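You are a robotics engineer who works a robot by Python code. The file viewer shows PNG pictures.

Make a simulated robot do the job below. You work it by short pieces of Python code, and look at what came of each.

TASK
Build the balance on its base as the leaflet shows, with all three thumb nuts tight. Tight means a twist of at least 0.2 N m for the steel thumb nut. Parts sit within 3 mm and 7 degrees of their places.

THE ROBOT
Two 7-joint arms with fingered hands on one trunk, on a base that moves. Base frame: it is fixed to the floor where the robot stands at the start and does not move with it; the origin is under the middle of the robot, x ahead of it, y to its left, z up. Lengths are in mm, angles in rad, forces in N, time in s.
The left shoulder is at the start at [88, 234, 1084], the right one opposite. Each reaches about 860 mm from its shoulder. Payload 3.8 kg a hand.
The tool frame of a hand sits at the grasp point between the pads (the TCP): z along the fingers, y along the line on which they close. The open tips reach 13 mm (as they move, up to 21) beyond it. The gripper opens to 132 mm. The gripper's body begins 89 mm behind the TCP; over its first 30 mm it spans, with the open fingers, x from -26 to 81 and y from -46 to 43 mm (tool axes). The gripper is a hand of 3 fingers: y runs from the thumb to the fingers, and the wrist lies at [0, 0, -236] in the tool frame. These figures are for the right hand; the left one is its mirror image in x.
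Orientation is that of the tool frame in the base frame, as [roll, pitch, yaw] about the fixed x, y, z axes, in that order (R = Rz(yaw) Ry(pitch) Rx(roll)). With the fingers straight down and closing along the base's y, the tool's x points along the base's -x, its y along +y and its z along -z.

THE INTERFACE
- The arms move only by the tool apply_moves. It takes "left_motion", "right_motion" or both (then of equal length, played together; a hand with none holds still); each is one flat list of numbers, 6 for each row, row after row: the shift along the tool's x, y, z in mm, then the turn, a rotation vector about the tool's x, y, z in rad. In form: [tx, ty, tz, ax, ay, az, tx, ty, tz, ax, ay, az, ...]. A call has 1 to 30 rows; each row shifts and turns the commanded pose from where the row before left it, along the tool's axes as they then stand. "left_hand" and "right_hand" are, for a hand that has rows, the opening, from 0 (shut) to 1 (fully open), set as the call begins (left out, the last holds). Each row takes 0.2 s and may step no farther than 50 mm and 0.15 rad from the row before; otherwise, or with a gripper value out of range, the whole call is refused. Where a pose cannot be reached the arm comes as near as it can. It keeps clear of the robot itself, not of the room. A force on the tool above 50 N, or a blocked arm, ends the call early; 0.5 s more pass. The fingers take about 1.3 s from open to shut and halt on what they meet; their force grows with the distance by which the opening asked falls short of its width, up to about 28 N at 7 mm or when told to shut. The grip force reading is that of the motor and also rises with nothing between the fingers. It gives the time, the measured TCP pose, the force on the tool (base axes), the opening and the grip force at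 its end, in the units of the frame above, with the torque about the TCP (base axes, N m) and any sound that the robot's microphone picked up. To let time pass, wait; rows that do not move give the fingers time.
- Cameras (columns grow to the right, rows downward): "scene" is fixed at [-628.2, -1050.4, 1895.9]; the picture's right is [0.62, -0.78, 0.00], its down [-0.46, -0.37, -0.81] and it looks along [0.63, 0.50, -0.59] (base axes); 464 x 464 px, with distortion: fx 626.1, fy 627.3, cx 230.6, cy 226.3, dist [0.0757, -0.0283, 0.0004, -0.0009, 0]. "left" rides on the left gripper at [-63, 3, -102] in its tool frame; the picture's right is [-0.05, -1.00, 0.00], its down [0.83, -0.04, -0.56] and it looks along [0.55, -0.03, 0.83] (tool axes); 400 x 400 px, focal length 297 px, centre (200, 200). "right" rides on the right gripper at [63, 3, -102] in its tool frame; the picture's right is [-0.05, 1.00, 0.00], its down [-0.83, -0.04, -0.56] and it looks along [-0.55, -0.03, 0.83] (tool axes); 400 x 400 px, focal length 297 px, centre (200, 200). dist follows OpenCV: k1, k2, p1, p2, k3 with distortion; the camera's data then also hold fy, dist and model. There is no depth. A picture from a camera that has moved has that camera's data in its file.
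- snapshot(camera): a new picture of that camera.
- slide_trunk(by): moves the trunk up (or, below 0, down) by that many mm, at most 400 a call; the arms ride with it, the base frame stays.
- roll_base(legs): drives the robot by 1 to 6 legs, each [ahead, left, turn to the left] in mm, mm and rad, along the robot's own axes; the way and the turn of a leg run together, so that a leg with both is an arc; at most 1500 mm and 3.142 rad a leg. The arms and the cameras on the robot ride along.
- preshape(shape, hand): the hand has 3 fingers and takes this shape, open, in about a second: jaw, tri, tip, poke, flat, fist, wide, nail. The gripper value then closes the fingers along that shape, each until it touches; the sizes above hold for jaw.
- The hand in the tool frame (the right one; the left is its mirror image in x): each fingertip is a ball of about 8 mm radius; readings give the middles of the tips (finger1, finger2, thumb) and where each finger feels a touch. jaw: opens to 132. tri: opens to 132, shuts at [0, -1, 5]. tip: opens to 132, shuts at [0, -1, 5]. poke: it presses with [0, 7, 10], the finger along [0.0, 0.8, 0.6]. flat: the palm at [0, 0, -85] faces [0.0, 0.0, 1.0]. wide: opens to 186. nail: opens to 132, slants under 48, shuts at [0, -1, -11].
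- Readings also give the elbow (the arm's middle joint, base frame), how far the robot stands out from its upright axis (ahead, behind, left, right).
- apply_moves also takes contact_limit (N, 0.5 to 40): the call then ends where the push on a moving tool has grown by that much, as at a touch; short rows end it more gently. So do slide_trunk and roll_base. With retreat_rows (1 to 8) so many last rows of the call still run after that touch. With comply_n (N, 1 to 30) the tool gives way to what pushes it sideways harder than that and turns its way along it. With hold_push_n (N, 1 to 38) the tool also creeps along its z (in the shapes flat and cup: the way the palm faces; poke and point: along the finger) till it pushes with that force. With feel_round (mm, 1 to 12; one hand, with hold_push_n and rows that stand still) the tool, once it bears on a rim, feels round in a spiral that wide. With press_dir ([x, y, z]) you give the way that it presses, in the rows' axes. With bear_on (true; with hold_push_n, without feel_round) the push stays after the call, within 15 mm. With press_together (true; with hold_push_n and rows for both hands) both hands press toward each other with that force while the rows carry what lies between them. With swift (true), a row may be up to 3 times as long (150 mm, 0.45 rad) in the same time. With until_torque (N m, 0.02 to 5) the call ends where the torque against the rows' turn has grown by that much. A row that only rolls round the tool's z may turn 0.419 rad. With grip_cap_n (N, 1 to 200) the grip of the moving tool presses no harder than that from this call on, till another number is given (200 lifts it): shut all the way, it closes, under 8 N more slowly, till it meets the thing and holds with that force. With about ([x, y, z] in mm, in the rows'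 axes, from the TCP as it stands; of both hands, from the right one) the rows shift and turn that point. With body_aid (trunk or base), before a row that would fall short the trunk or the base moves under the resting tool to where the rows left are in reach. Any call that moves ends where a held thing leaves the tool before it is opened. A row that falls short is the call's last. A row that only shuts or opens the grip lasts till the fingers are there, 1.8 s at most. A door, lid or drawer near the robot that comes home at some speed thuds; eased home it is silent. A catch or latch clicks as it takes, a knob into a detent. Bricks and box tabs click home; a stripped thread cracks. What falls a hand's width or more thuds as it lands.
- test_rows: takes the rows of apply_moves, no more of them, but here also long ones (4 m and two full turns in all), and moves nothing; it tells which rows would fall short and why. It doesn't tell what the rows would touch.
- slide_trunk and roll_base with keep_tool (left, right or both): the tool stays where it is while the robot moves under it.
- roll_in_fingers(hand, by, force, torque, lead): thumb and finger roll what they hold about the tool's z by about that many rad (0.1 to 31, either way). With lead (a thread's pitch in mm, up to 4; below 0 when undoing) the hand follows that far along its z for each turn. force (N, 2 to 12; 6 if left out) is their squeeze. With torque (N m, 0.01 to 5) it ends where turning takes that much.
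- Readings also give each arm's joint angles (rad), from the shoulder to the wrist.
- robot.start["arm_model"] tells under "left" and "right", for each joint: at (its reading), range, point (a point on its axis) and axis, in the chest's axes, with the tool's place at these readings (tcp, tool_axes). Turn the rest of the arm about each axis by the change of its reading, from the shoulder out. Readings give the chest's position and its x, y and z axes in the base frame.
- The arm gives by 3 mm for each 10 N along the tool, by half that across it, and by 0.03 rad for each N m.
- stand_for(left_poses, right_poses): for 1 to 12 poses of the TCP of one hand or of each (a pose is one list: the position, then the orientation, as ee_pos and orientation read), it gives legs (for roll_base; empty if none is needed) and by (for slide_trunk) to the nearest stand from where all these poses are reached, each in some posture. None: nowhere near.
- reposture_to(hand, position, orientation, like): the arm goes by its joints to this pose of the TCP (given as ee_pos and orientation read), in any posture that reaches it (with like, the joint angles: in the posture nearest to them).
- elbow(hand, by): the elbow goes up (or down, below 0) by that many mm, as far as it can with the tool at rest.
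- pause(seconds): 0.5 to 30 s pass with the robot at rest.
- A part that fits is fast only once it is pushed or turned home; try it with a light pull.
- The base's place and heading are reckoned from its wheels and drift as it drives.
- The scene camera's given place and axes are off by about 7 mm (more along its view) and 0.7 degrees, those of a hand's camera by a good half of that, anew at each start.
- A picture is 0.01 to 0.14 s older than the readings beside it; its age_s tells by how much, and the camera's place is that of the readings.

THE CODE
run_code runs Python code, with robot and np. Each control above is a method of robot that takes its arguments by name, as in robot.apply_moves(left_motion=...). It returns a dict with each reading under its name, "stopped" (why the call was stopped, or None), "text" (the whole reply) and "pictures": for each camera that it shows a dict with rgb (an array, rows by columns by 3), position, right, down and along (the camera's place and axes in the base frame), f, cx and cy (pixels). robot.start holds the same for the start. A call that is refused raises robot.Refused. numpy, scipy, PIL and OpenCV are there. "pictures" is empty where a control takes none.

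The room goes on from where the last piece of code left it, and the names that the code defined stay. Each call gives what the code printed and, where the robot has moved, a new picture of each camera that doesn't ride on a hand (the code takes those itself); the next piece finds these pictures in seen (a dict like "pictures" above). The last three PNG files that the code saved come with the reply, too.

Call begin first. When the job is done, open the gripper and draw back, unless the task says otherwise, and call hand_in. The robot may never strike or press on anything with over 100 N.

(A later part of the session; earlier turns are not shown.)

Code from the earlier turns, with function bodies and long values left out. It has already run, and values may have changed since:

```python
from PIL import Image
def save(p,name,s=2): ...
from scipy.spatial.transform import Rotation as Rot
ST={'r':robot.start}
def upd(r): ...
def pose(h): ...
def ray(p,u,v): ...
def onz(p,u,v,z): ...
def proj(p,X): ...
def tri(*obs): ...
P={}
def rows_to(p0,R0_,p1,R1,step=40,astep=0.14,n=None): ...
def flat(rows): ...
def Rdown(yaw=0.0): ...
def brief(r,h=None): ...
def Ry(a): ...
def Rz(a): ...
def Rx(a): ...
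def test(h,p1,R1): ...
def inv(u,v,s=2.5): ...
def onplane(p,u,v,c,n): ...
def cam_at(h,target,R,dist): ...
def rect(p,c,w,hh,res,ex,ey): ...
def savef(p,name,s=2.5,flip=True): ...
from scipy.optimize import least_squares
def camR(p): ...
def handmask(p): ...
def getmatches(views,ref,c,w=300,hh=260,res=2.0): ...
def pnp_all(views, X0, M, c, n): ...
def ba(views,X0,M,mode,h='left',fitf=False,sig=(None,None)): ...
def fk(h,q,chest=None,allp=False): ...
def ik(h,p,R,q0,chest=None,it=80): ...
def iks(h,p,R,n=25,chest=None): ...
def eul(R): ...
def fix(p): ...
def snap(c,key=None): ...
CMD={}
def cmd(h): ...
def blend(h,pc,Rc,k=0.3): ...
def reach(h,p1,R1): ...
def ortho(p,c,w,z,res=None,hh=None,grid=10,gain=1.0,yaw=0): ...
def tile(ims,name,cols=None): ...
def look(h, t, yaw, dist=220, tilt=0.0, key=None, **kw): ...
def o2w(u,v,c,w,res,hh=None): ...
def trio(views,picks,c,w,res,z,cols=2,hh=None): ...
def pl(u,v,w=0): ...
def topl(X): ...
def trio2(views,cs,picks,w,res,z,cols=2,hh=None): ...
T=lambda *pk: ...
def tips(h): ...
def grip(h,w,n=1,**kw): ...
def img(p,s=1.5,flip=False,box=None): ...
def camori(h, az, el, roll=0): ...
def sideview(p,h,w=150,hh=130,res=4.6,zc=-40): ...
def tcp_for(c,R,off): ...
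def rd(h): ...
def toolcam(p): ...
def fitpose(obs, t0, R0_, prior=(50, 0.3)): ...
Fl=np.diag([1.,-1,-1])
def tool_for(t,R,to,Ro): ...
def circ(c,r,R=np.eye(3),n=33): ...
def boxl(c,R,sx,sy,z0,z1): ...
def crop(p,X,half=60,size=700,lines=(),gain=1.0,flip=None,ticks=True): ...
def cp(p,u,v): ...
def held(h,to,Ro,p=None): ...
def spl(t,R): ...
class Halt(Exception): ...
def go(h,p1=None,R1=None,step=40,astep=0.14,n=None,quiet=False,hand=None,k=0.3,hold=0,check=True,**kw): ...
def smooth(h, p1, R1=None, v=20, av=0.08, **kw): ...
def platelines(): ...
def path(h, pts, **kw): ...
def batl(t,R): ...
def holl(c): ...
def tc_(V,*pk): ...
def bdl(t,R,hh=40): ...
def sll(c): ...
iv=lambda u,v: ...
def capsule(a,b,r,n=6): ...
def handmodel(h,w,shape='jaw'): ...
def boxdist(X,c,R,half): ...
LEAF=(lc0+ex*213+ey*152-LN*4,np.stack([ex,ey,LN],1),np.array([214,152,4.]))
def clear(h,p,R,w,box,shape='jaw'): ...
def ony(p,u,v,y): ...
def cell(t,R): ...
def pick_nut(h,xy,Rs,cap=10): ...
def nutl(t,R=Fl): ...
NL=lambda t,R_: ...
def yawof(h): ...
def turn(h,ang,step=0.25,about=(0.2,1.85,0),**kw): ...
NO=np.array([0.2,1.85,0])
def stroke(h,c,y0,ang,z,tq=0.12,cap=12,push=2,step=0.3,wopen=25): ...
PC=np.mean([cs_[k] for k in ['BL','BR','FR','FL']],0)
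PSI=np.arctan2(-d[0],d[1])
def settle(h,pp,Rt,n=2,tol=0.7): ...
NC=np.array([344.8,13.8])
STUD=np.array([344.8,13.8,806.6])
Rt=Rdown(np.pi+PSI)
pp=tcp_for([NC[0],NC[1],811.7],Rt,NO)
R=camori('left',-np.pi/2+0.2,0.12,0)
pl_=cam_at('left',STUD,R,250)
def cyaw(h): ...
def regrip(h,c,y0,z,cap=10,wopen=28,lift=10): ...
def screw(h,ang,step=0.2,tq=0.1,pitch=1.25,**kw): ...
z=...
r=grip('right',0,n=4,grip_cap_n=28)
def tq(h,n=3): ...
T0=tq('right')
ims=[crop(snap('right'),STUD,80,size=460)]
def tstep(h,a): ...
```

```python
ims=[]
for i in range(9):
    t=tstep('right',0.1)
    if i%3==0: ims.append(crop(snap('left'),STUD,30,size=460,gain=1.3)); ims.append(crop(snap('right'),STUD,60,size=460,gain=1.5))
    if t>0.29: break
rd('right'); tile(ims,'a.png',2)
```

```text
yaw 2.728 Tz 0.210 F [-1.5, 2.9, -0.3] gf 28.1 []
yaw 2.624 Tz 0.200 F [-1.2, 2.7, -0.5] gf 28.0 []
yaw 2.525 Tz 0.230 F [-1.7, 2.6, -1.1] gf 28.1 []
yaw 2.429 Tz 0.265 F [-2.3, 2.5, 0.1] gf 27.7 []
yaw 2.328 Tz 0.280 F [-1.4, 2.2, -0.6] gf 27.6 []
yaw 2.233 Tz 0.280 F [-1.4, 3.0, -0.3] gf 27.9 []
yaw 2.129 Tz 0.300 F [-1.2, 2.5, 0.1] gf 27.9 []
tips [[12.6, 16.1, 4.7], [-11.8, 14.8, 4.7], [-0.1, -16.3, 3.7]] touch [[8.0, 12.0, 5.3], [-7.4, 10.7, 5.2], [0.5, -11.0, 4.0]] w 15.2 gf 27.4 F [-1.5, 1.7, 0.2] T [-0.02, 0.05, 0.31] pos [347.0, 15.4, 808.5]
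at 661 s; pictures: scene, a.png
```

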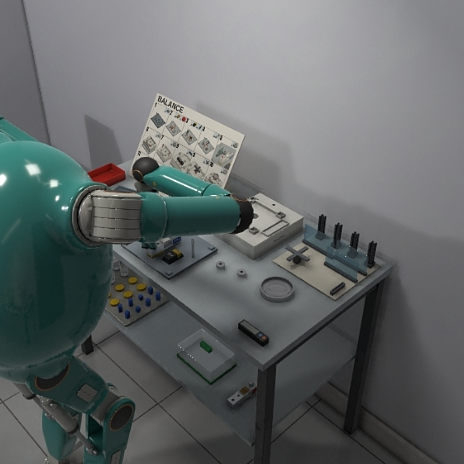

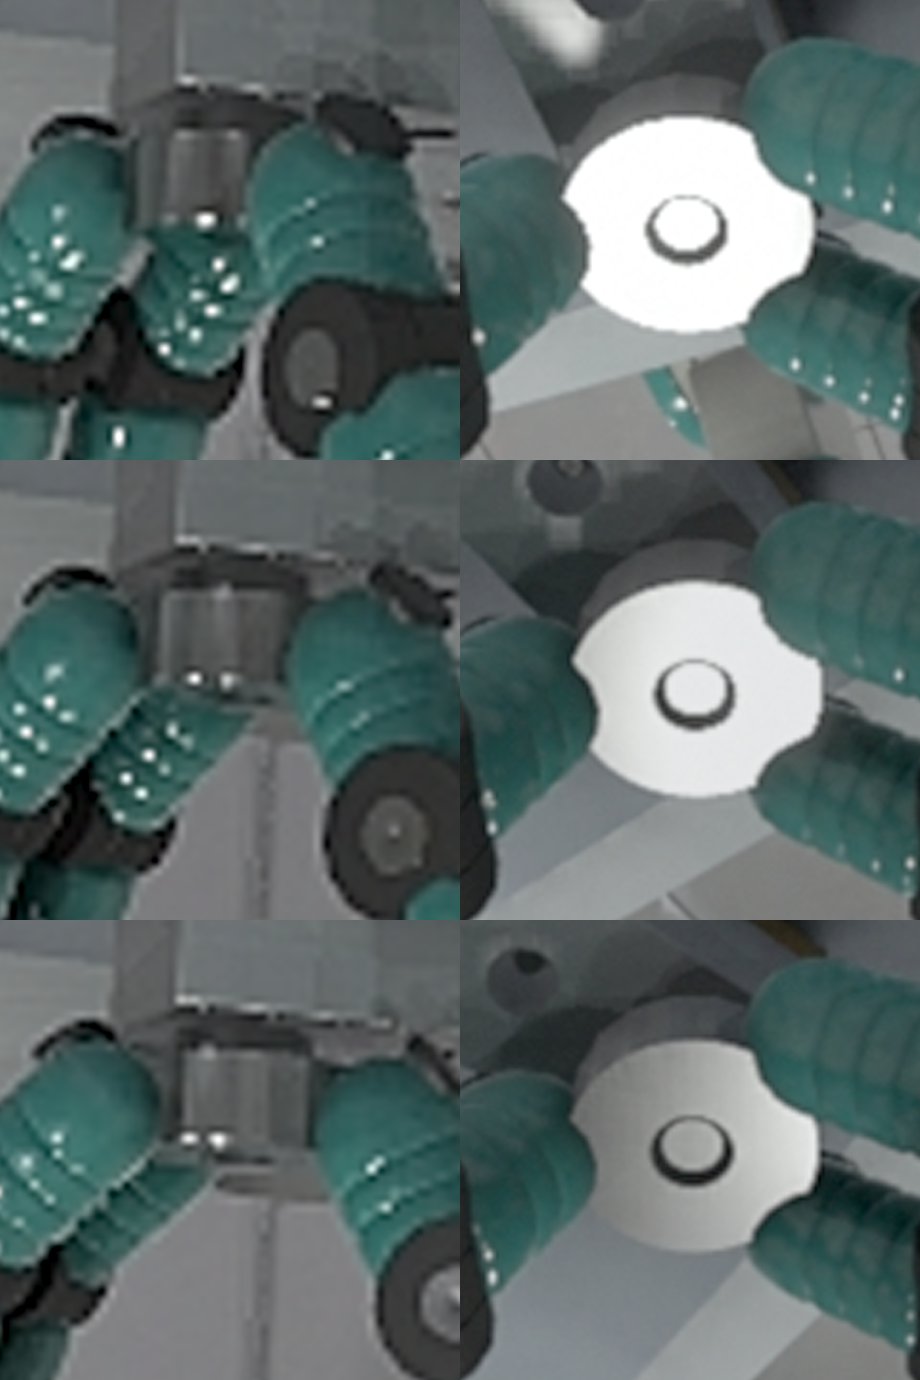

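```python
grip('right',30,n=2); rd('right')
go('right',cmd('right')[0]+[0,0,70],step=12)
go('left',[360,300,920])
go('right',[480,-120,940],Rdown(np.pi/2),hand=1.0)
HV=[]
for t,yaw,dist,tilt in [([640,-130,805],np.pi/2,280,0.1),([640,-130,805],0.6,280,0.1),([600,-130,805],np.pi-0.3,260,0.25)]:
    R=Rdown(yaw)@Ry(tilt); pp=cam_at('right',t,R,dist); print(pp,clear('right',pp,R,132,LEAF),reach('right',pp,R)[1][:90])
```

```text
tips [[12.1, 24.3, 5.3], [-12.4, 23.0, 5.9], [-0.5, -23.9, 4.5]] touch None w 29.1 gf 0.0 F [0.3, -0.7, 0.1] T [-0.01, 0.03, 0.0] pos [347.1, 14.4, 810.6]
right pos [346.8, 14.7, 880.0] ori [-3.141, 0.004, -1.023] F [0.1, 0.0, -0.4] T [-0.01, -0.03, 0.02] w 29.0 gf 0.1
left pos [360.5, 298.7, 919.8] ori [3.139, -0.859, -1.372] F [0.0, -0.5, 0.1] T [0.0, 0.0, 0.0] w 131.2 gf 0.0
right pos [479.6, -120.6, 940.4] ori [3.141, -0.001, -1.575] F [-0.7, 0.4, -0.3] T [-0.01, -0.01, 0.05] w 132.0 gf 0.0
[ 634.796 -208.764  944.408] (144.9, array([ -13.,  -31., -100.])) every row is in reach
[ 572.055 -170.178  944.408] (127.6, array([-12.,  74.,   5.])) every row is in reach
[ 646.798 -149.31   935.754] (39.3, array([  0., -74.,   4.])) every row is in reach
at 667 s; pictures: scene
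```

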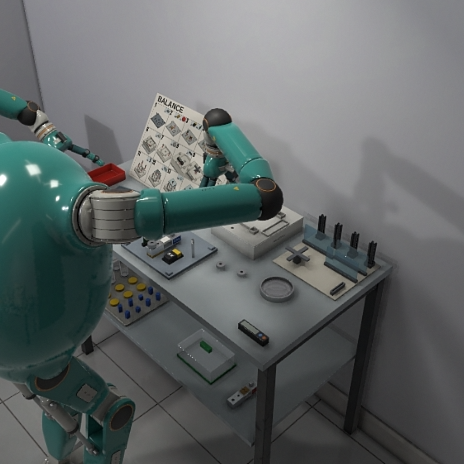

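```python
for t,yaw,dist,tilt in [([640,-130,805],0.6,280,0.1),([640,-130,805],np.pi/2,280,0.1),([600,-130,805],np.pi-0.3,260,0.25)]:
    HV.append(look('right',t,yaw,dist=dist,tilt=tilt))
tile([ortho(p,[645,-135],260,802,res=2.7,grid=20,gain=1.2) for p in HV],'a.png',2)
```

```text
at 674 s; pictures: scene, a.png
```

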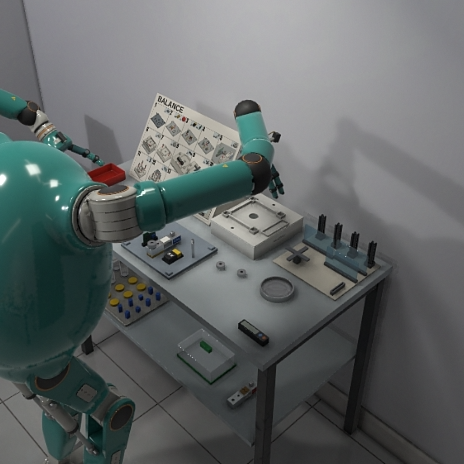

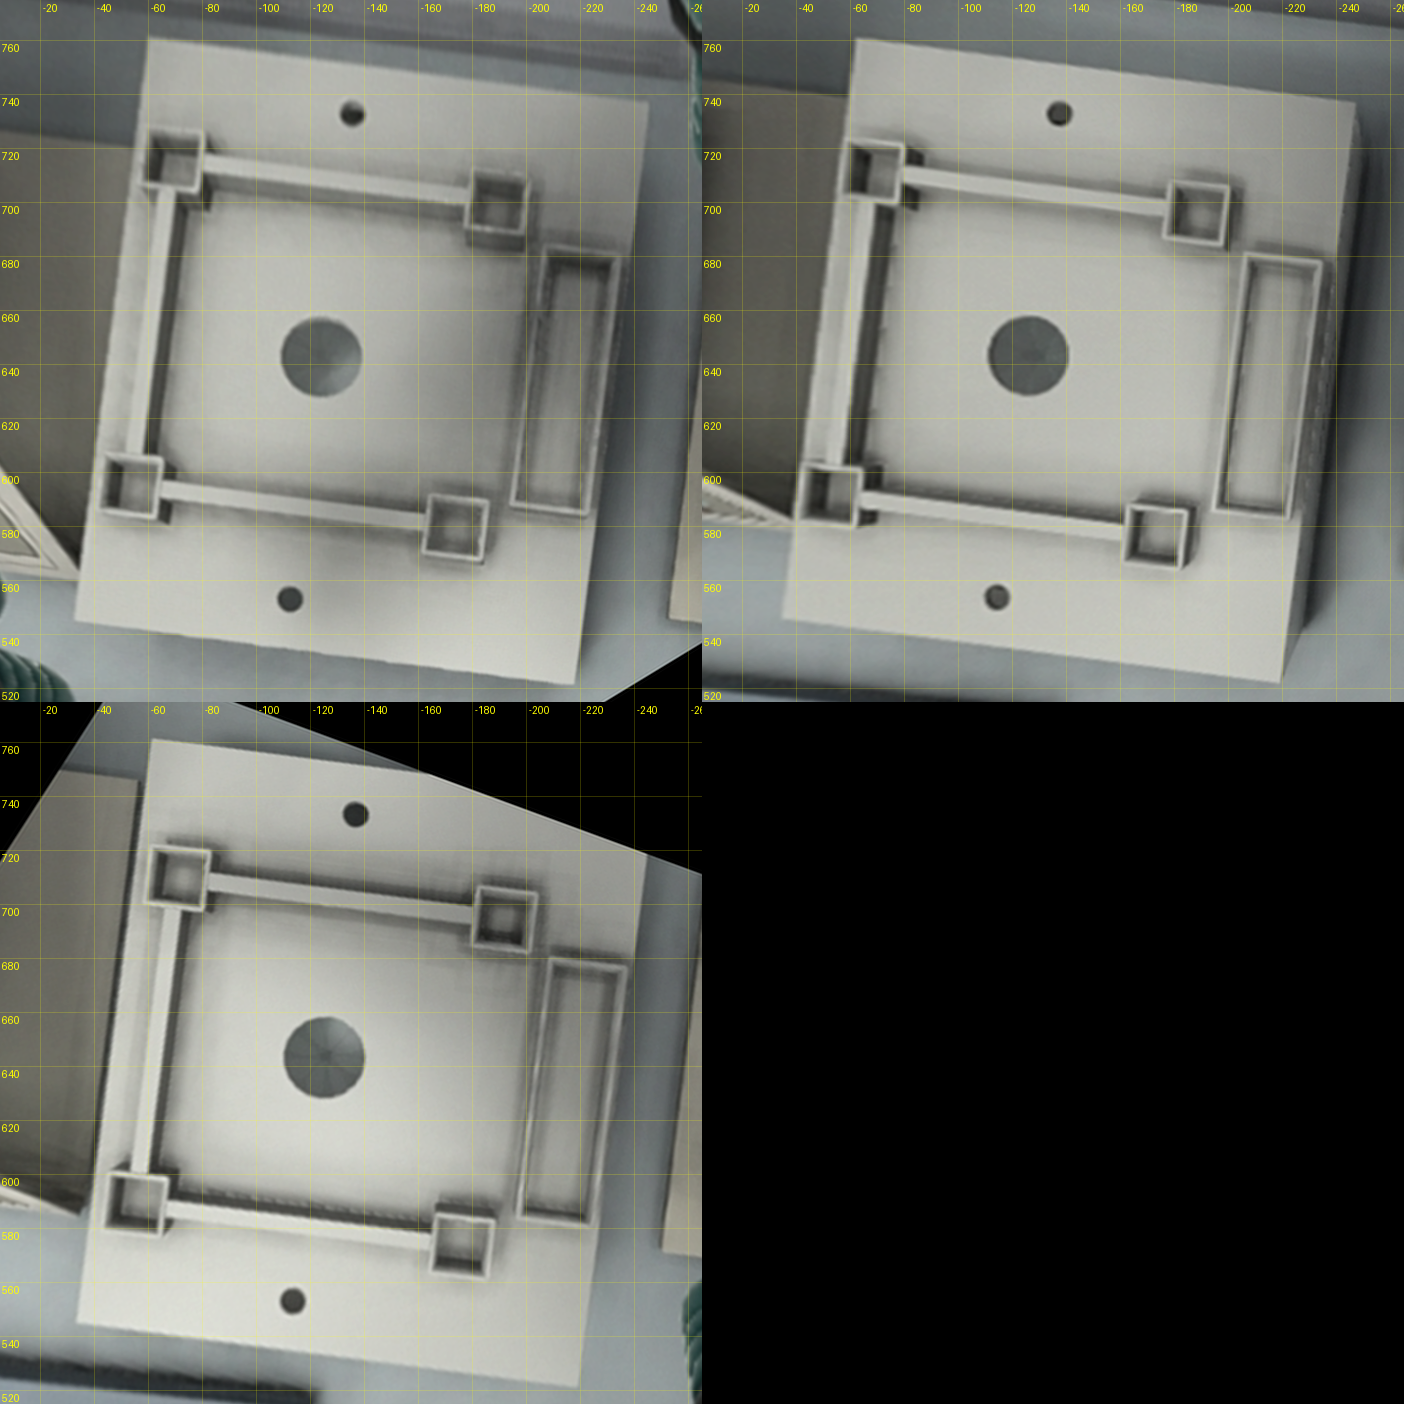

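```python
a=([645,-135],260,2.7,802)
H={}
for nm,pk in [('c1',[(148,38),(856,38),(152,739)]),('c2',[(649,101),(1356,102)]),('c3',[(575,684),(1281,683),(578,1387)]),('c4',[(74,620),(782,618),(77,1322)]),
 ('hfar',[(352,113),(1059,113),(356,814)]),('hnear',[(290,599),(997,597),(293,1301)]),('mid',[(321,357),(1028,355),(324,1057)]),
 ('s1',[(174,160),(875,171),(178,878)]),('s2',[(496,204),(1197,214),(505,919)]),('s3',[(456,528),(1157,536),(462,1245)]),('s4',[(132,485),(833,493),(136,1203)]),
 ('d1',[(545,245),(1245,254),(550,957)]),('d2',[(621,255),(1323,262),(627,967)]),('d3',[(588,515),(1291,519),(591,1225)]),('d4',[(510,506),(1213,511),(516,1217)]),
 ('railfar',[(206,162),(904,174),(210,882)]),('railnear',[(163,488),(863,499),(167,1209)])]:
    H[nm],e=trio(HV,pk,*a); print(nm,H[nm],e)
HC=np.mean([H[k] for k in ['c1','c2','c3','c4']],0); d=H['hnear']-H['hfar']; HY=np.arctan2(d[1],d[0])-np.pi/2; print(HC,HY)
for k in H: print(k,Rz(-HY)@(H[k]-HC))
```

```text
c1 [762.059 -59.961 800.208] [1.0, 0.5, 0.5]
c2 [ 738.633 -246.41   800.067] [0.8, 0.8]
c3 [ 521.561 -218.817  801.617] [0.8, 0.6, 0.5]
c4 [545.341 -32.878 801.171] [0.8, 0.8, 0.5]
hfar [ 733.831 -136.112  800.788] [1.0, 0.4, 0.6]
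hnear [ 553.177 -113.037  801.174] [0.9, 0.7, 0.5]
mid [ 643.472 -124.269  800.249] [0.8, 0.5, 0.5]
s1 [709.218 -73.965 809.485] [0.8, 0.8, 0.3]
s2 [ 693.96  -190.224  809.508] [1.4, 0.5, 1.1]
s3 [ 577.606 -175.473  809.405] [1.0, 0.8, 0.6]
s4 [592.913 -58.967 809.644] [0.7, 0.9, 0.6]
d1 [ 680.201 -207.218  807.834] [0.7, 0.6, 0.6]
d2 [ 676.972 -235.114  807.41 ] [1.0, 0.5, 0.6]
d3 [ 583.178 -223.034  805.483] [0.7, 0.7, 0.4]
d4 [ 586.317 -194.973  806.541] [1.1, 0.6, 0.7]
railfar [707.515 -85.926 811.06 ] [0.5, 0.5, 0.2]
railnear [591.237 -70.842 811.156] [0.7, 0.9, 0.5]
[ 641.899 -139.516  800.766] 1.4437522842735264
c1 [  94.139 -109.112   -0.558]
c2 [ -93.775 -109.498   -0.699]
c3 [-93.909 109.32    0.852]
c4 [ 93.545 109.291   0.405]
hfar [ 15.024 -90.76    0.023]
hnear [15.024 91.361  0.409]
mid [15.324  0.371 -0.517]
s1 [ 73.552 -58.471   8.719]
s2 [-43.702 -58.067   8.742]
s3 [-43.813  59.219   8.64 ]
s4 [73.694 58.797  8.878]
d1 [-62.303 -46.572   7.069]
d2 [-90.384 -46.903   6.644]
d3 [-90.285  47.665   4.717]
d4 [-62.052  48.107   5.775]
railfar [ 61.472 -58.298  10.295]
railnear [61.702 58.955 10.39 ]
at 674 s; pictures: none, as the robot has not moved
```

```python
go('right',[560,-170,990],Rdown(np.pi))
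go('left',[360,300,980])
r=upd(robot.slide_trunk(by=-60)); CMD.clear(); print(r['chest position'],r['right_ee_pos'],r['left_ee_pos'])
Rh=Rdown(np.pi+HY)
pp=tcp_for([HC[0],HC[1],815],Rh,[0,-0.5,0])
print([clear('right',pp+[0,0,dz],Rh,132,LEAF) for dz in [0,30,60,90]])
go('right',[570,-190,900],Rh)
print(reach('right',pp,Rh),reach('right',pp+[0,0,60],Rh))
```

```text
right pos [560.3, -171.6, 989.5] ori [-3.141, -0.002, -0.002] F [1.2, -0.2, -0.7] T [0.0, 0.0, -0.02] w 132.0 gf 0.0
left pos [360.2, 298.9, 980.3] ori [3.137, -0.856, -1.37] F [-0.4, 0.3, -0.1] T [0.0, -0.01, -0.01] w 131.2 gf 0.1
[39.0, 29.9, 1085.9] [560.0, -170.6, 931.1] [361.0, 297.4, 921.9]
[(26.0, array([  64.,    3., -112.])), (29.5, array([  64.,    3., -112.])), (36.7, array([  64.,    3., -112.])), (46.4, array([  64.,    3., -112.]))]
right pos [568.9, -189.8, 898.2] ori [-3.14, 0.002, 1.448] F [0.2, -0.2, 0.3] T [0.02, -0.01, 0.01] w 132.0 gf 0.1
(True, 'every row is in reach') (True, 'every row is in reach')
at 679 s; pictures: scene
```

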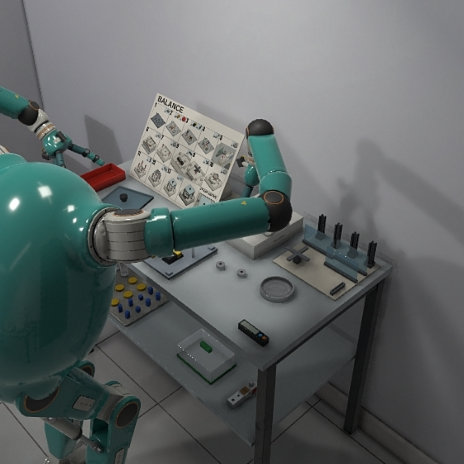

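```python
r=upd(robot.preshape(shape='jaw',hand='right'))
go('right',pp+[0,0,70],Rh); go('right',pp+[0,0,25],Rh,step=15,hold=2)
def housl(t,R):
    L=boxl(t,R,186,216,-52,0)+[circ(t+R@[15,0,0],15,R),circ(t+R@[15,90,0],4.75,R),circ(t+R@[15,-90,0],4.75,R)]
    for su in [-1,1]:
        for sv in [-1,1]: L+=boxl(t+R@[15+58*su,58*sv,0],R,22,22,0,9.5)[:1]
    for sv in [-1,1]: L+=boxl(t+R@[15,58*sv,0],R,94,6.4,0,10)[:1]
    L+=boxl(t+R@[73,0,0],R,6.4,94,0,10)[:1]+boxl(t+R@[-75.6,0,0],R,28,94,0,6)[:1]
    return L
p=snap('right'); Ht=np.array([HC[0],HC[1],802.])
tile([crop(p,[200,200],200,size=1200,lines=[housl(Ht,Rz(HY))])],'a.png')
```

```text
right pos [642.1, -139.0, 884.9] ori [-3.137, 0.002, 1.44] F [0.3, -0.1, -0.1] T [0.01, -0.02, 0.0] w 132.0 gf 0.1
right pos [642.8, -139.7, 838.9] ori [3.141, 0.001, 1.443] F [0.5, -0.8, 0.4] T [-0.02, 0.0, -0.02] w 132.0 gf 0.0
at 682 s; pictures: scene, a.png
```

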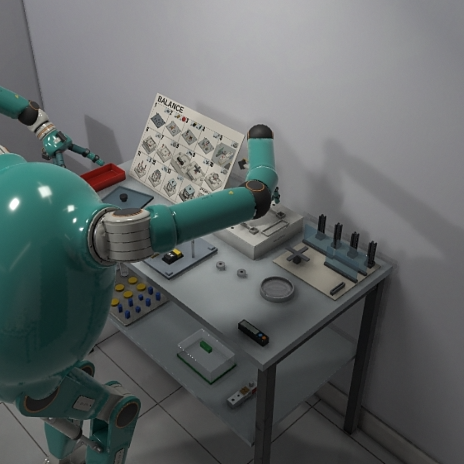

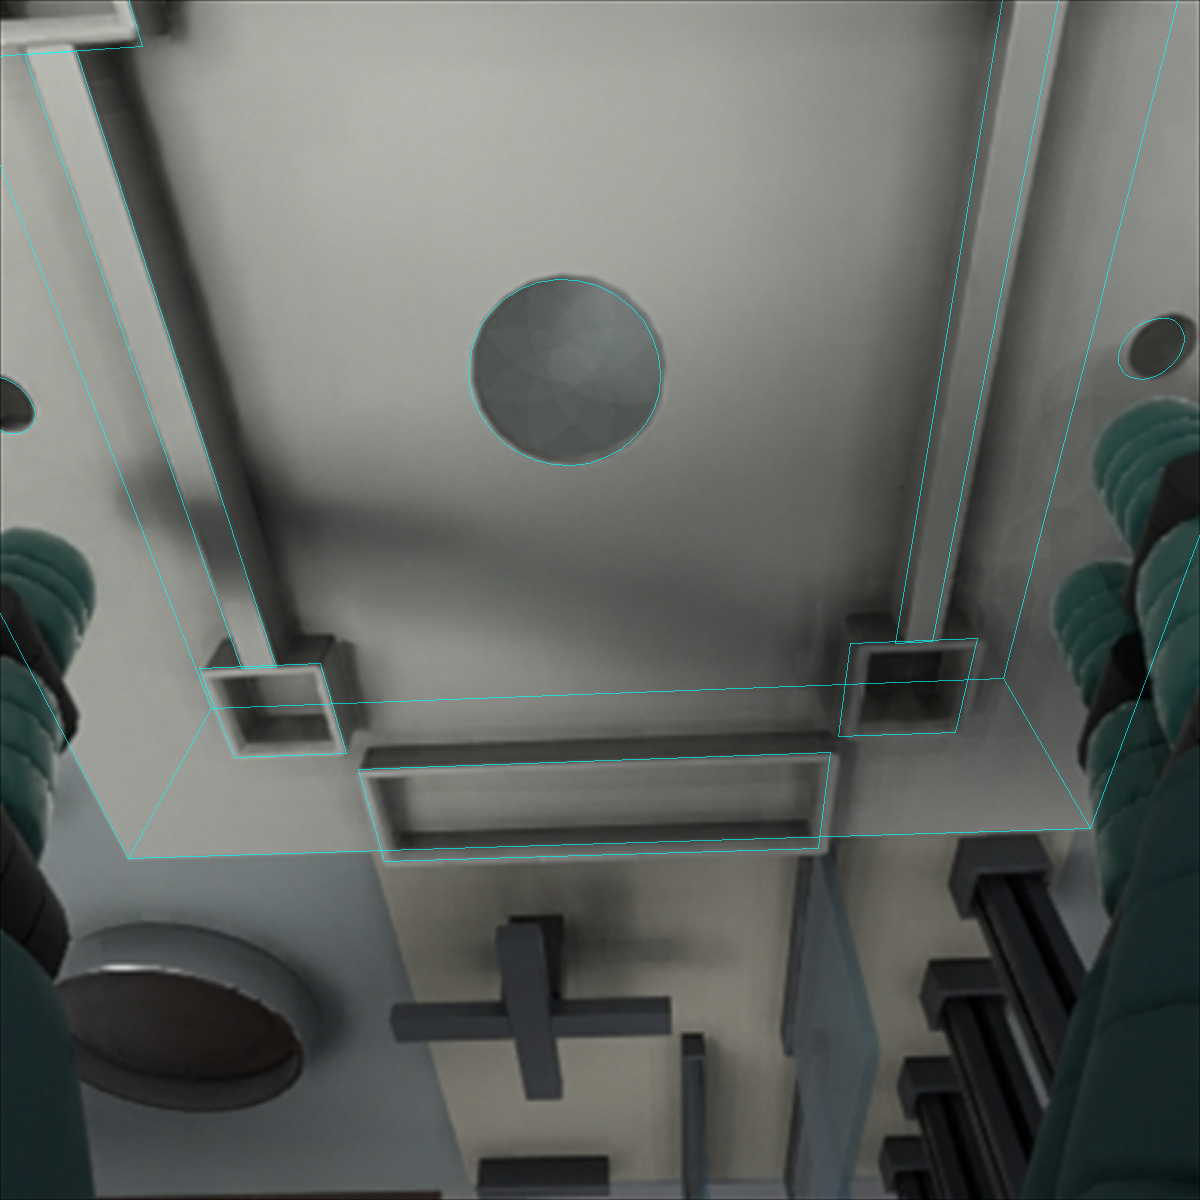

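```python
r=go('right',cmd('right')[0]+Rh[:,1]*0.7-[0,0,30],step=4,contact_limit=3); rd('right')
r=grip('right',132,n=3,hold_push_n=6); rd('right')
r=grip('right',0,n=3,grip_cap_n=12,hold_push_n=6); rd('right')
r=grip('right',0,n=3,grip_cap_n=28,hold_push_n=6); rd('right')
CMD['right']=(pose('right')[0]-[0,0,1.8],Rh)
p1=snap('right')
r=go('right',cmd('right')[0]+[0,0,12],step=3,hold=3); rd('right'); print(r.get('right_mean force'))
p2=snap('right'); tile([img(p1,1.75),img(p2,1.75)],'a.png')
```

```text
right pos [643.1, -140.1, 814.8] ori [3.141, 0.002, 1.442] F [0.4, 0.4, 1.5] T [0.0, -0.03, 0.03] w 132.0 gf 0.0
STOPPED: stopped in row 8 (right hand): the force on the tool changed by as much as was asked; the commanded pose now lies on the row's line, as far along as the tool got
tips [[12.0, 73.9, 5.7], [-11.1, 74.2, 5.0], [-0.3, -75.4, 4.5]] touch [[11.5, 74.6, 13.7], None, [0.7, -75.0, 12.4]] w 132.0 gf 0.0 F [0.4, 0.4, 1.5] T [0.0, -0.03, 0.03] pos [643.1, -140.1, 814.8]
  > stopped in row 8 (right hand): the force on the tool changed by as much as was asked; the commanded pose now lies on the row's line, as far along as the tool got
tips [[12.0, 73.9, 5.7], [-11.1, 74.2, 5.0], [-0.2, -76.2, 4.2]] touch [[12.3, 74.4, 12.6], [-12.3, 73.5, 12.3], [-0.7, -75.8, 11.7]] w 131.2 gf 0.0 F [-0.3, 0.3, 6.0] T [-0.04, 0.08, -0.04] pos [643.3, -139.4, 812.8]
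tips [[11.8, 64.7, 4.8], [-12.3, 65.8, 4.6], [1.0, -71.9, 4.1]] touch [[12.1, 65.3, 9.3], [-10.3, 68.0, 10.8], [0.0, -70.5, 8.6]] w 116.4 gf 9.0 F [1.3, -1.5, 6.9] T [-0.03, -0.11, -0.02] pos [644.4, -139.0, 814.2]
tips [[12.5, 64.0, 5.3], [-10.9, 64.2, 5.7], [-0.6, -67.4, 3.5]] touch [[12.2, 61.9, 5.2], [-11.1, 61.6, 6.3], [0.3, -62.9, 4.2]] w 112.7 gf 28.0 F [-1.6, -1.3, 6.7] T [0.0, -0.19, 0.01] pos [644.1, -138.9, 814.4]
right pos [643.8, -138.5, 822.4] ori [-3.14, 0.002, 1.442] F [-0.9, -0.8, -2.0] T [0.03, -0.01, 0.01] w 112.6 gf 28.9
tips [[12.5, 64.0, 5.3], [-10.9, 64.2, 5.7], [-0.6, -67.4, 3.5]] touch [[12.3, 59.5, 4.4], [-12.0, 59.8, 5.4], [-0.3, -63.2, 4.4]] w 112.6 gf 28.9 F [-0.9, -0.8, -2.0] T [0.03, -0.01, 0.01] pos [643.8, -138.5, 822.4]
[-0.15, 0.16, -2.69]
at 689 s; pictures: scene, a.png
```

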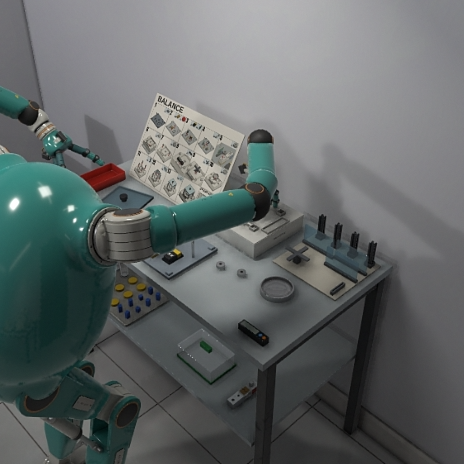

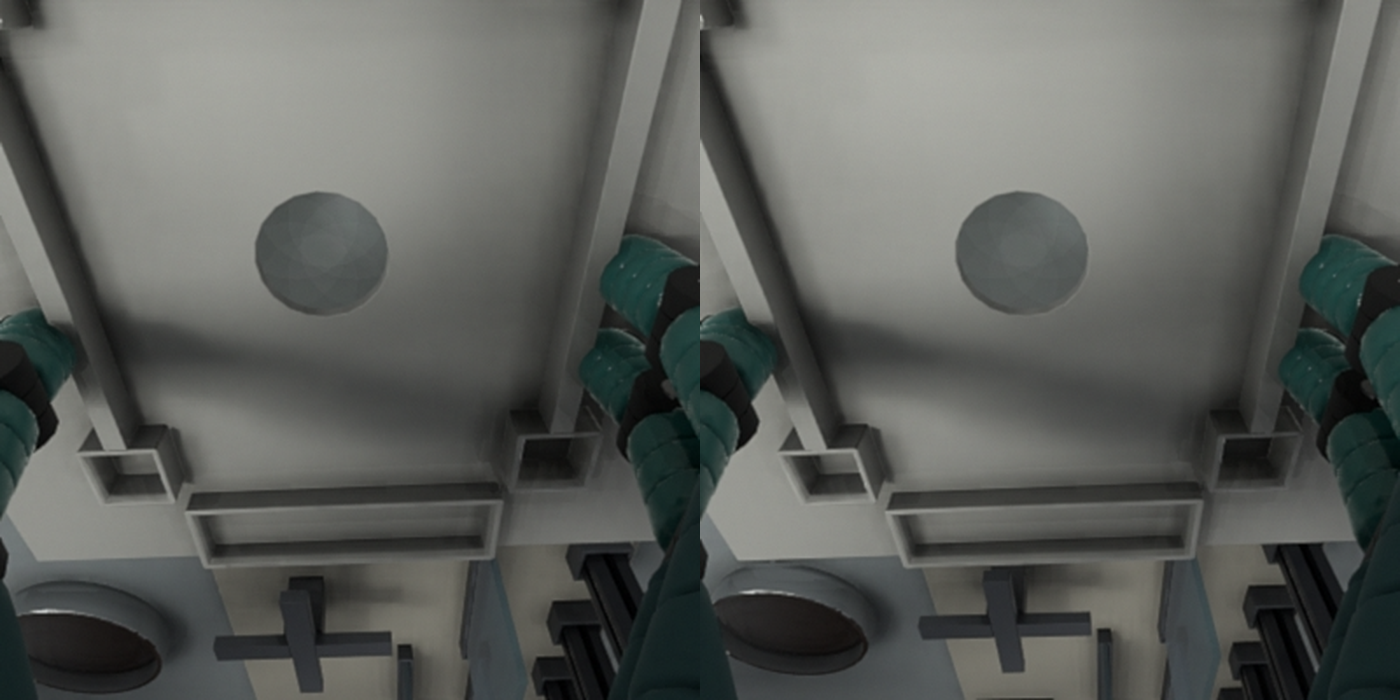

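```python
c0=cmd('right')[0].copy()
ST['last']=upd(robot.pause(seconds=4)); rd('right')
for i in range(2):
    smooth('right',c0+[-14,-5,3],v=8); smooth('right',c0,v=8)
rd('right')
p3=snap('right','held')
d=np.abs(p3['rgb'].astype(int)-p2['rgb'].astype(int)).max(2)
tile([img(p3,1.75),Image.fromarray(np.clip(d*5,0,255).astype(np.uint8)).resize((700,700))],'a.png')
```

```text
tips [[12.5, 64.0, 5.3], [-10.9, 64.2, 5.7], [-0.6, -67.4, 3.5]] touch [[12.1, 59.4, 5.0], [-12.4, 60.1, 5.0], [0.2, -62.6, 3.8]] w 112.6 gf 28.3 F [0.6, 0.1, -3.0] T [0.01, -0.01, -0.02] pos [643.9, -138.6, 822.1]
right pos [630.1, -144.8, 826.6] ori [-3.141, 0.002, 1.442] F [-0.9, -0.3, -2.3] T [-0.04, -0.01, 0.01] w 112.6 gf 28.1
right pos [644.2, -138.7, 822.3] ori [-3.14, 0.002, 1.442] F [0.0, 0.7, -2.7] T [0.01, 0.0, -0.03] w 112.6 gf 28.0
right pos [629.4, -145.4, 826.7] ori [-3.141, 0.002, 1.442] F [-0.6, 0.5, -2.7] T [0.0, -0.03, 0.0] w 112.5 gf 28.6
right pos [644.1, -139.2, 823.1] ori [-3.14, 0.002, 1.442] F [0.3, -0.4, -2.9] T [0.0, -0.02, 0.03] w 112.5 gf 27.8
tips [[12.5, 64.0, 5.3], [-10.9, 64.2, 5.7], [-0.6, -67.4, 3.5]] touch [[12.1, 59.4, 5.4], [-11.6, 59.6, 4.9], [-0.3, -63.0, 3.7]] w 112.5 gf 27.8 F [0.3, -0.4, -2.9] T [0.0, -0.02, 0.03] pos [644.1, -139.2, 823.1]
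at 697 s; pictures: scene, a.png
```

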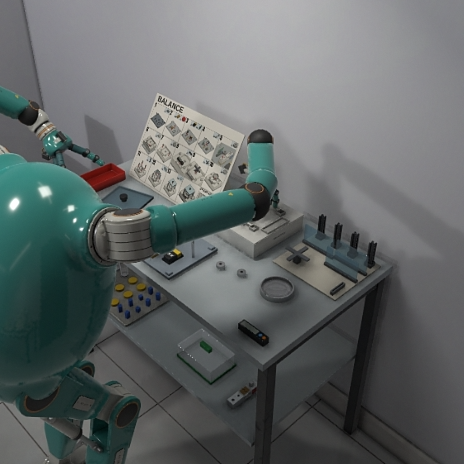

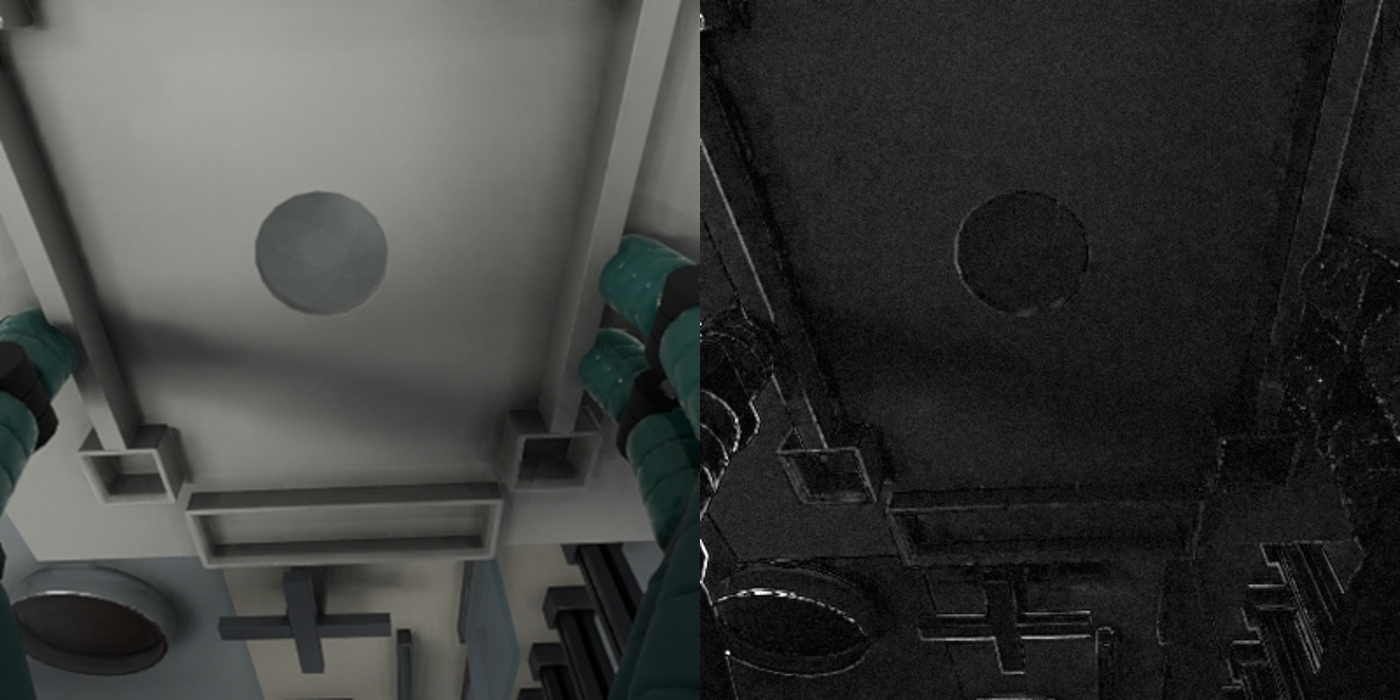

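```python
from scipy.ndimage import map_coordinates, gaussian_filter
def samples(lines,ds=2.0):
    X=[];T=[]
    for L in lines:
        L=np.array(L,float)
        for a,b in zip(L[:-1],L[1:]):
            l=np.linalg.norm(b-a)
            if l<1e-6: continue
            n=max(1,int(l/ds)); 
            for f in (np.arange(n)+0.5)/n: X.append(a+(b-a)*f); T.append((b-a)/l)
    return np.array(X),np.array(T)
def edgefit(views,t0,R0_,prior=(5,0.03),rng=(4,2.5,1.5),thr=2.0,verbose=True,ds=2.0):
    # views: list of (picture, model lines in the object's frame)
    S=[(p,)+samples(L,ds)+(gaussian_filter(p['rgb'].astype(float),(0.6,0.6,0)),) for p,L in views]
    x=np.r_[t0,0,0,0.]
    for r_ in rng:
        R=Rot.from_rotvec(x[3:]).as_matrix()@R0_; obs=[]
        for p,X,T,I in S:
            W=X@R.T+x[:3]; uv=np.atleast_2d(proj(p,W)); tv=np.atleast_2d(proj(p,W+T@R.T*0.1))-uv; tv/=np.linalg.norm(tv,axis=1,keepdims=True)+1e-9
            nv=np.stack([-tv[:,1],tv[:,0]],1); ss=np.arange(-r_-0.5,r_+0.51,0.1)
            pr=0
            for off in [-1,0,1]:
                Q=uv[:,None]+nv[:,None]*ss[None,:,None]+tv[:,None]*off-0.5
                pr=pr+np.stack([map_coordinates(I[...,c],[Q[...,1],Q[...,0]],order=3 if False else 1,mode='nearest') for c in range(3)],-1)/3
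            g=np.linalg.norm(pr[:,10:]-pr[:,:-10],axis=2)/1.732; sc=ss[5:-5]; j=g.argmax(1)
            ok=(g.max(1)>thr)&(j>0)&(j<len(sc)-1)&(uv.min(1)>3)&(uv.max(1)<p['rgb'].shape[0]-3)
            w=np.maximum(g-0.7*g.max(1,keepdims=True),0)*(np.abs(sc[None]-sc[j][:,None])<1.2); d=(w*sc).sum(1)/(w.sum(1)+1e-9)
            obs.append((p,X[ok],(uv+nv*d[:,None])[ok],nv[ok]))
        def res(y):
            R=Rot.from_rotvec(y[3:]).as_matrix()@R0_
            return np.concatenate([((np.atleast_2d(proj(p,X@R.T+y[:3]))-u)*n).sum(1) for p,X,u,n in obs if len(X)]+[(y[:3]-t0)/np.array(prior[0]),y[3:]/np.array(prior[1])])
        def res2(y):
            r=res(y); a=r[:-6]; return np.r_[np.sign(a)*np.sqrt(np.log1p((a/0.5)**2))*0.5,r[-6:]]
        s=least_squares(res2,x); x=s.x
    e=res(x)[:-6]
    if verbose: print('edgefit',x[:3],x[3:],'n',len(e),'med',round(float(np.median(np.abs(e))),2))
    return x[:3],Rot.from_rotvec(x[3:]).as_matrix()@R0_
I3=np.eye(3); Z=np.zeros(3)
def tf(L,t,R): return [np.array(l)@R.T+t for l in L]
HT=[circ([15,0,0],15)]+[np.array([[-30,v,10],[60,v,10]]) for v in [54.8,61.2,-54.8,-61.2]]+boxl(np.array([-75.6,0,0]),I3,28,94,0,6)[:1]+[np.array([[-93,-100,0],[-93,-50,0]]),np.array([[-93,100,0],[-93,50,0]])]
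for sv in [-1,1]: HT+=boxl(np.array([-43,58*sv,0]),I3,22,22,0,9.5)[:1]
q=toolcam(P['held'])
to,Ro=edgefit([(q,HT)],np.array([0,-1.5,12.5]),Fl,rng=(6,3,1.5))
tile([crop(q,[200,200],200,size=1200,lines=[tf(HT,to,Ro)])],'a.png')
```

```text
edgefit [ 0.754 -1.883 11.176] [-0.001  0.002 -0.009] n 356 med 0.28
at 697 s; pictures: a.png
```

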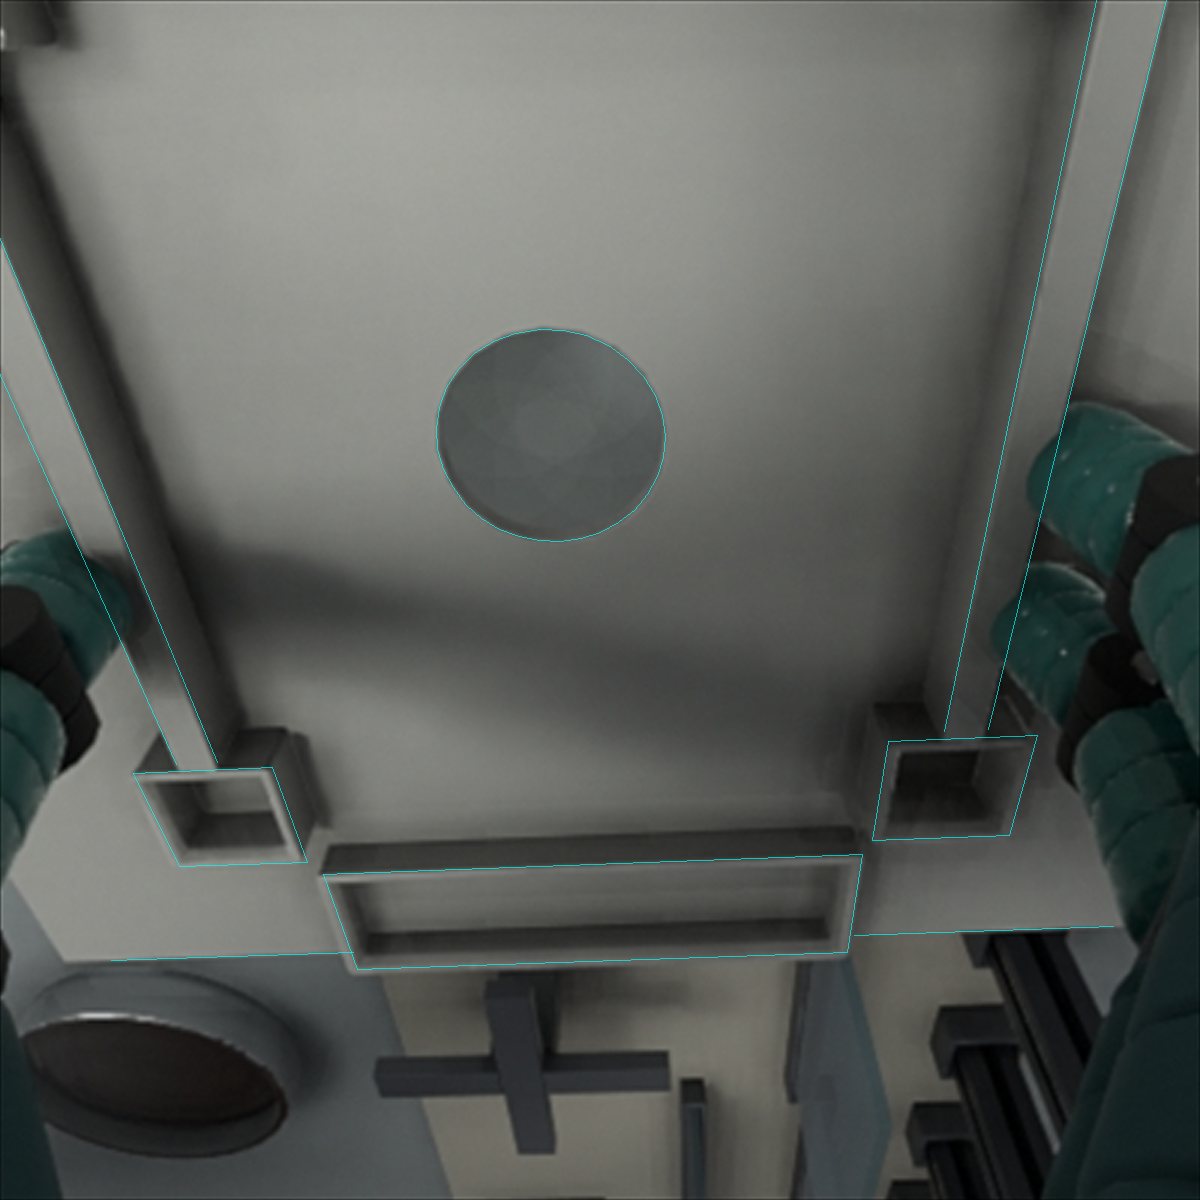

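```python
to=to+[-0.4,0,0.6]
ph,Rt=tool_for(pl(0,0,52),Rz(PSI),to,Ro); print(ph,eul(Rt))
c0=cmd('right')[0].copy()
smooth('right',[c0[0]-8,c0[1]-3,912],v=12)
smooth('right',[480,-190,912],v=20); rd('right')
smooth('right',[450,-150,912],Rt,v=20,av=0.1); rd('right')
smooth('right',[ph[0],ph[1],912],Rt,v=18); rd('right')
R=camori('left',-np.pi/2+0.15,0.2,0); pl_=cam_at('left',pl(0,108,45),R,260); print(pl_,reach('left',pl_,R))
go('left',pl_+[0,20,50],R); go('left',pl_,R,hold=2)
pL=snap('left'); pr=snap('right')
PL=boxl(Z,I3,190,220,-8,0)[:2]+[boxl(np.array([82*a,97*b,0]),I3,13,13,0,7)[0] for a in [-1,1] for b in [-1,1]]+[circ([15,90,64],4),circ([15,-90,64],4)]
t,R_=held('right',to,Ro,pr)
tile([crop(pL,[200,200],200,size=1200,lines=[tf(PL,PC,Rz(PSI)),housl(t,R_)])],'a.png')
```

```text
[405.54    5.132 826.882] [-3.140671161886243, 0.002402831219882051, -0.11633861894289454]
right pos [635.5, -143.2, 910.8] ori [-3.141, 0.002, 1.442] F [-0.1, -0.1, -2.9] T [0.01, 0.02, 0.0] w 112.5 gf 27.8
right pos [478.5, -190.1, 912.8] ori [-3.141, 0.002, 1.442] F [0.3, -0.5, -2.4] T [0.02, 0.0, 0.02] w 112.2 gf 27.7
tips [[12.5, 64.0, 5.3], [-10.9, 64.2, 5.7], [-0.6, -67.4, 3.5]] touch [[11.1, 59.0, 4.6], [-12.2, 59.0, 4.7], [0.5, -63.7, 3.7]] w 112.2 gf 27.7 F [0.3, -0.5, -2.4] T [0.02, 0.0, 0.02] pos [478.5, -190.1, 912.8]
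right pos [449.2, -150.6, 912.9] ori [-3.135, 0.001, -0.114] F [-0.2, -0.4, -3.1] T [-0.02, 0.01, -0.01] w 112.2 gf 28.0
tips [[12.5, 64.0, 5.3], [-10.9, 64.2, 5.7], [-0.6, -67.4, 3.5]] touch [[11.5, 58.6, 5.9], [-12.3, 59.2, 4.9], [-0.1, -63.0, 3.5]] w 112.2 gf 28.0 F [-0.2, -0.4, -3.1] T [-0.02, 0.01, -0.01] pos [449.2, -150.6, 912.9]
right pos [405.5, 5.7, 911.0] ori [-3.135, 0.001, -0.114] F [0.0, -0.3, -3.2] T [-0.01, -0.01, 0.0] w 112.2 gf 27.7
tips [[12.5, 64.0, 5.3], [-10.9, 64.2, 5.7], [-0.4, -69.3, 3.7]] touch [[12.1, 58.6, 4.5], [-11.6, 58.5, 4.4], [-0.4, -64.0, 3.2]] w 112.2 gf 27.7 F [0.0, -0.3, -3.2] T [-0.01, -0.01, 0.0] pos [405.5, 5.7, 911.0]
[392.806 250.295 831.823] (True, 'every row is in reach')
left pos [393.1, 270.2, 883.6] ori [3.137, -0.785, -1.419] F [0.6, -0.4, -0.1] T [0.01, -0.01, 0.0] w 131.2 gf 0.0
left pos [393.1, 249.4, 833.8] ori [3.138, -0.785, -1.421] F [-0.4, 0.5, 0.1] T [-0.02, 0.04, 0.03] w 131.2 gf 0.1
at 713 s; pictures: scene, a.png
```

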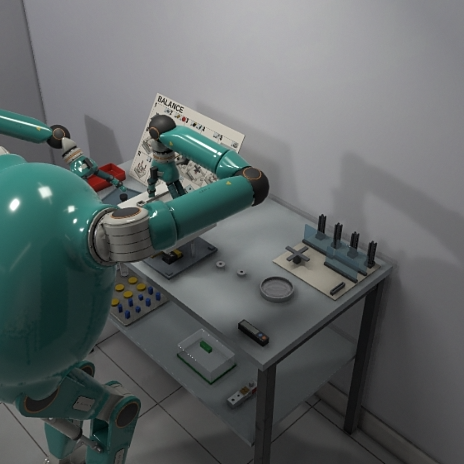

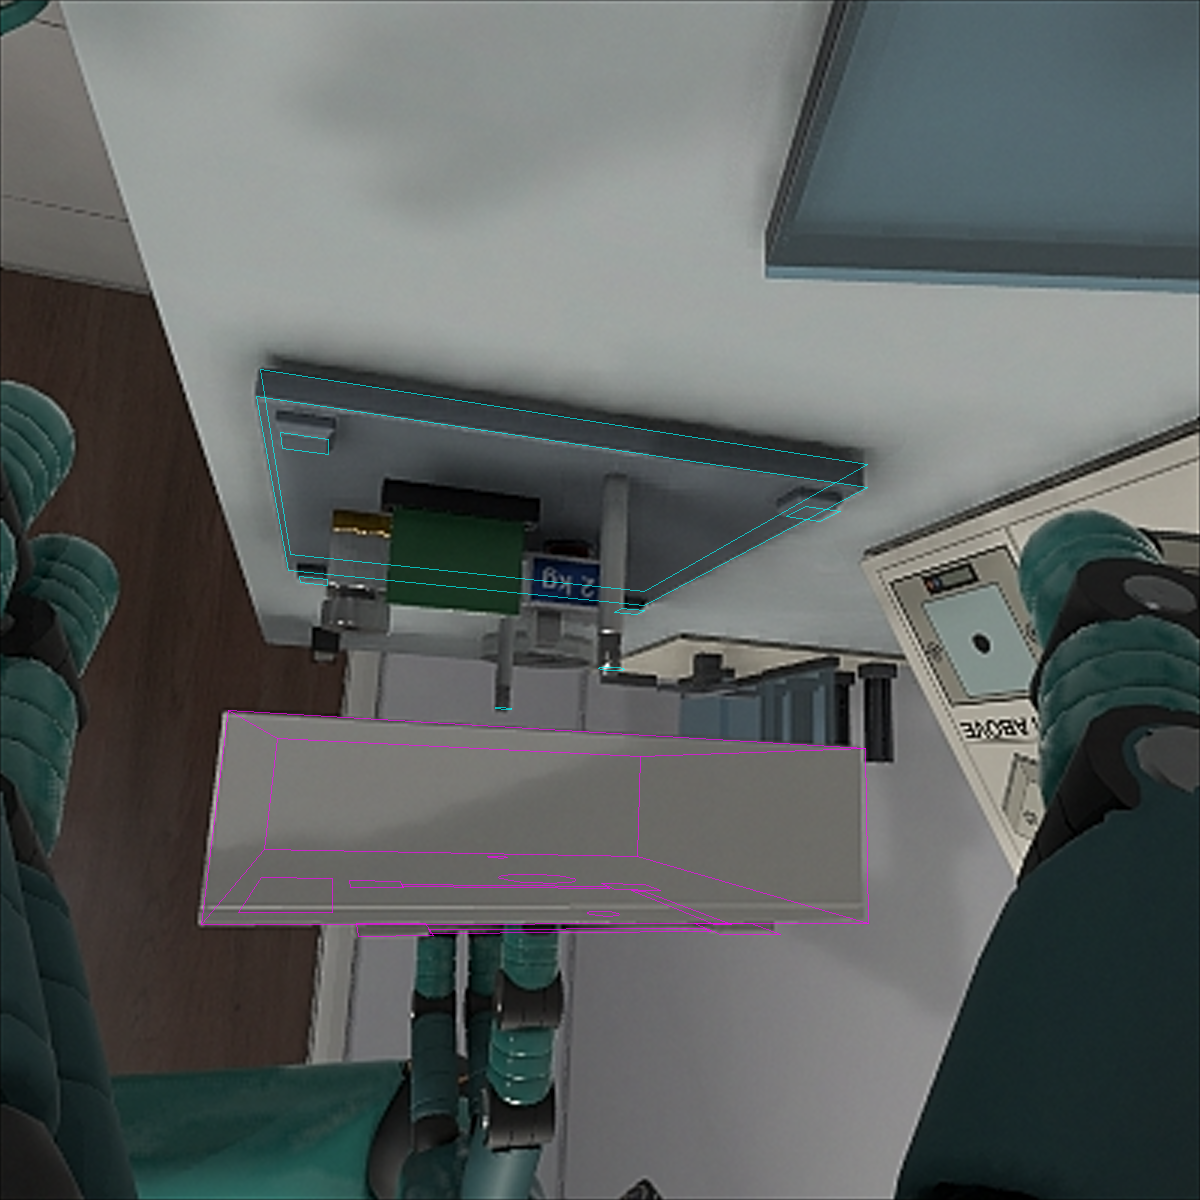

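```python
q=toolcam(pr); to,Ro=edgefit([(q,HT)],to,Ro); to=to+[-0.4,0,0.6]
ph,Rt=tool_for(pl(0,0,52),Rz(PSI),to,Ro)
go('right',ph+[0,0,50],Rt,step=10,k=0.3)
r=go('right',ph+[0,0,19],Rt,step=4,contact_limit=3,hold=1)
R=camori('left',-np.pi/2+0.1,0.55,0); pl_=cam_at('left',pl(0,100,45),R,270); print(pl_,reach('left',pl_,R))
go('left',pl_,R,hold=2)
pL=snap('left'); pr=snap('right')
t,R_=held('right',to,Ro,pr); print(topl(t),Rot.from_matrix(Rz(-PSI)@R_).as_rotvec())
tile([crop(pL,[200,200],200,size=1200,lines=[tf(PL,PC,Rz(PSI)),housl(t,R_)])],'a.png')
tile([crop(pr,[184,145],60),crop(pL,pl(15,90,70),20)],'b.png')
```

```text
edgefit [ 0.583 -2.193 11.35 ] [ 0.007 -0.001  0.009] n 342 med 0.25
right pos [406.9, 4.9, 876.8] ori [3.133, 0.001, -0.104] F [-0.4, -0.4, -2.7] T [-0.04, 0.0, 0.01] w 112.2 gf 27.8
right pos [406.5, 4.3, 845.5] ori [3.133, 0.001, -0.104] F [0.3, 0.0, -2.1] T [0.0, 0.0, -0.01] w 112.2 gf 27.5
[399.296 235.44  882.969] (True, 'every row is in reach')
left pos [399.0, 236.2, 882.3] ori [-3.137, -0.433, -1.473] F [-0.3, 0.5, -0.4] T [-0.01, 0.0, 0.01] w 131.2 gf 0.1
[ 0.199 -0.797 70.904] [-0.003  0.     0.004]
at 717 s; pictures: scene, a.png, b.png
```

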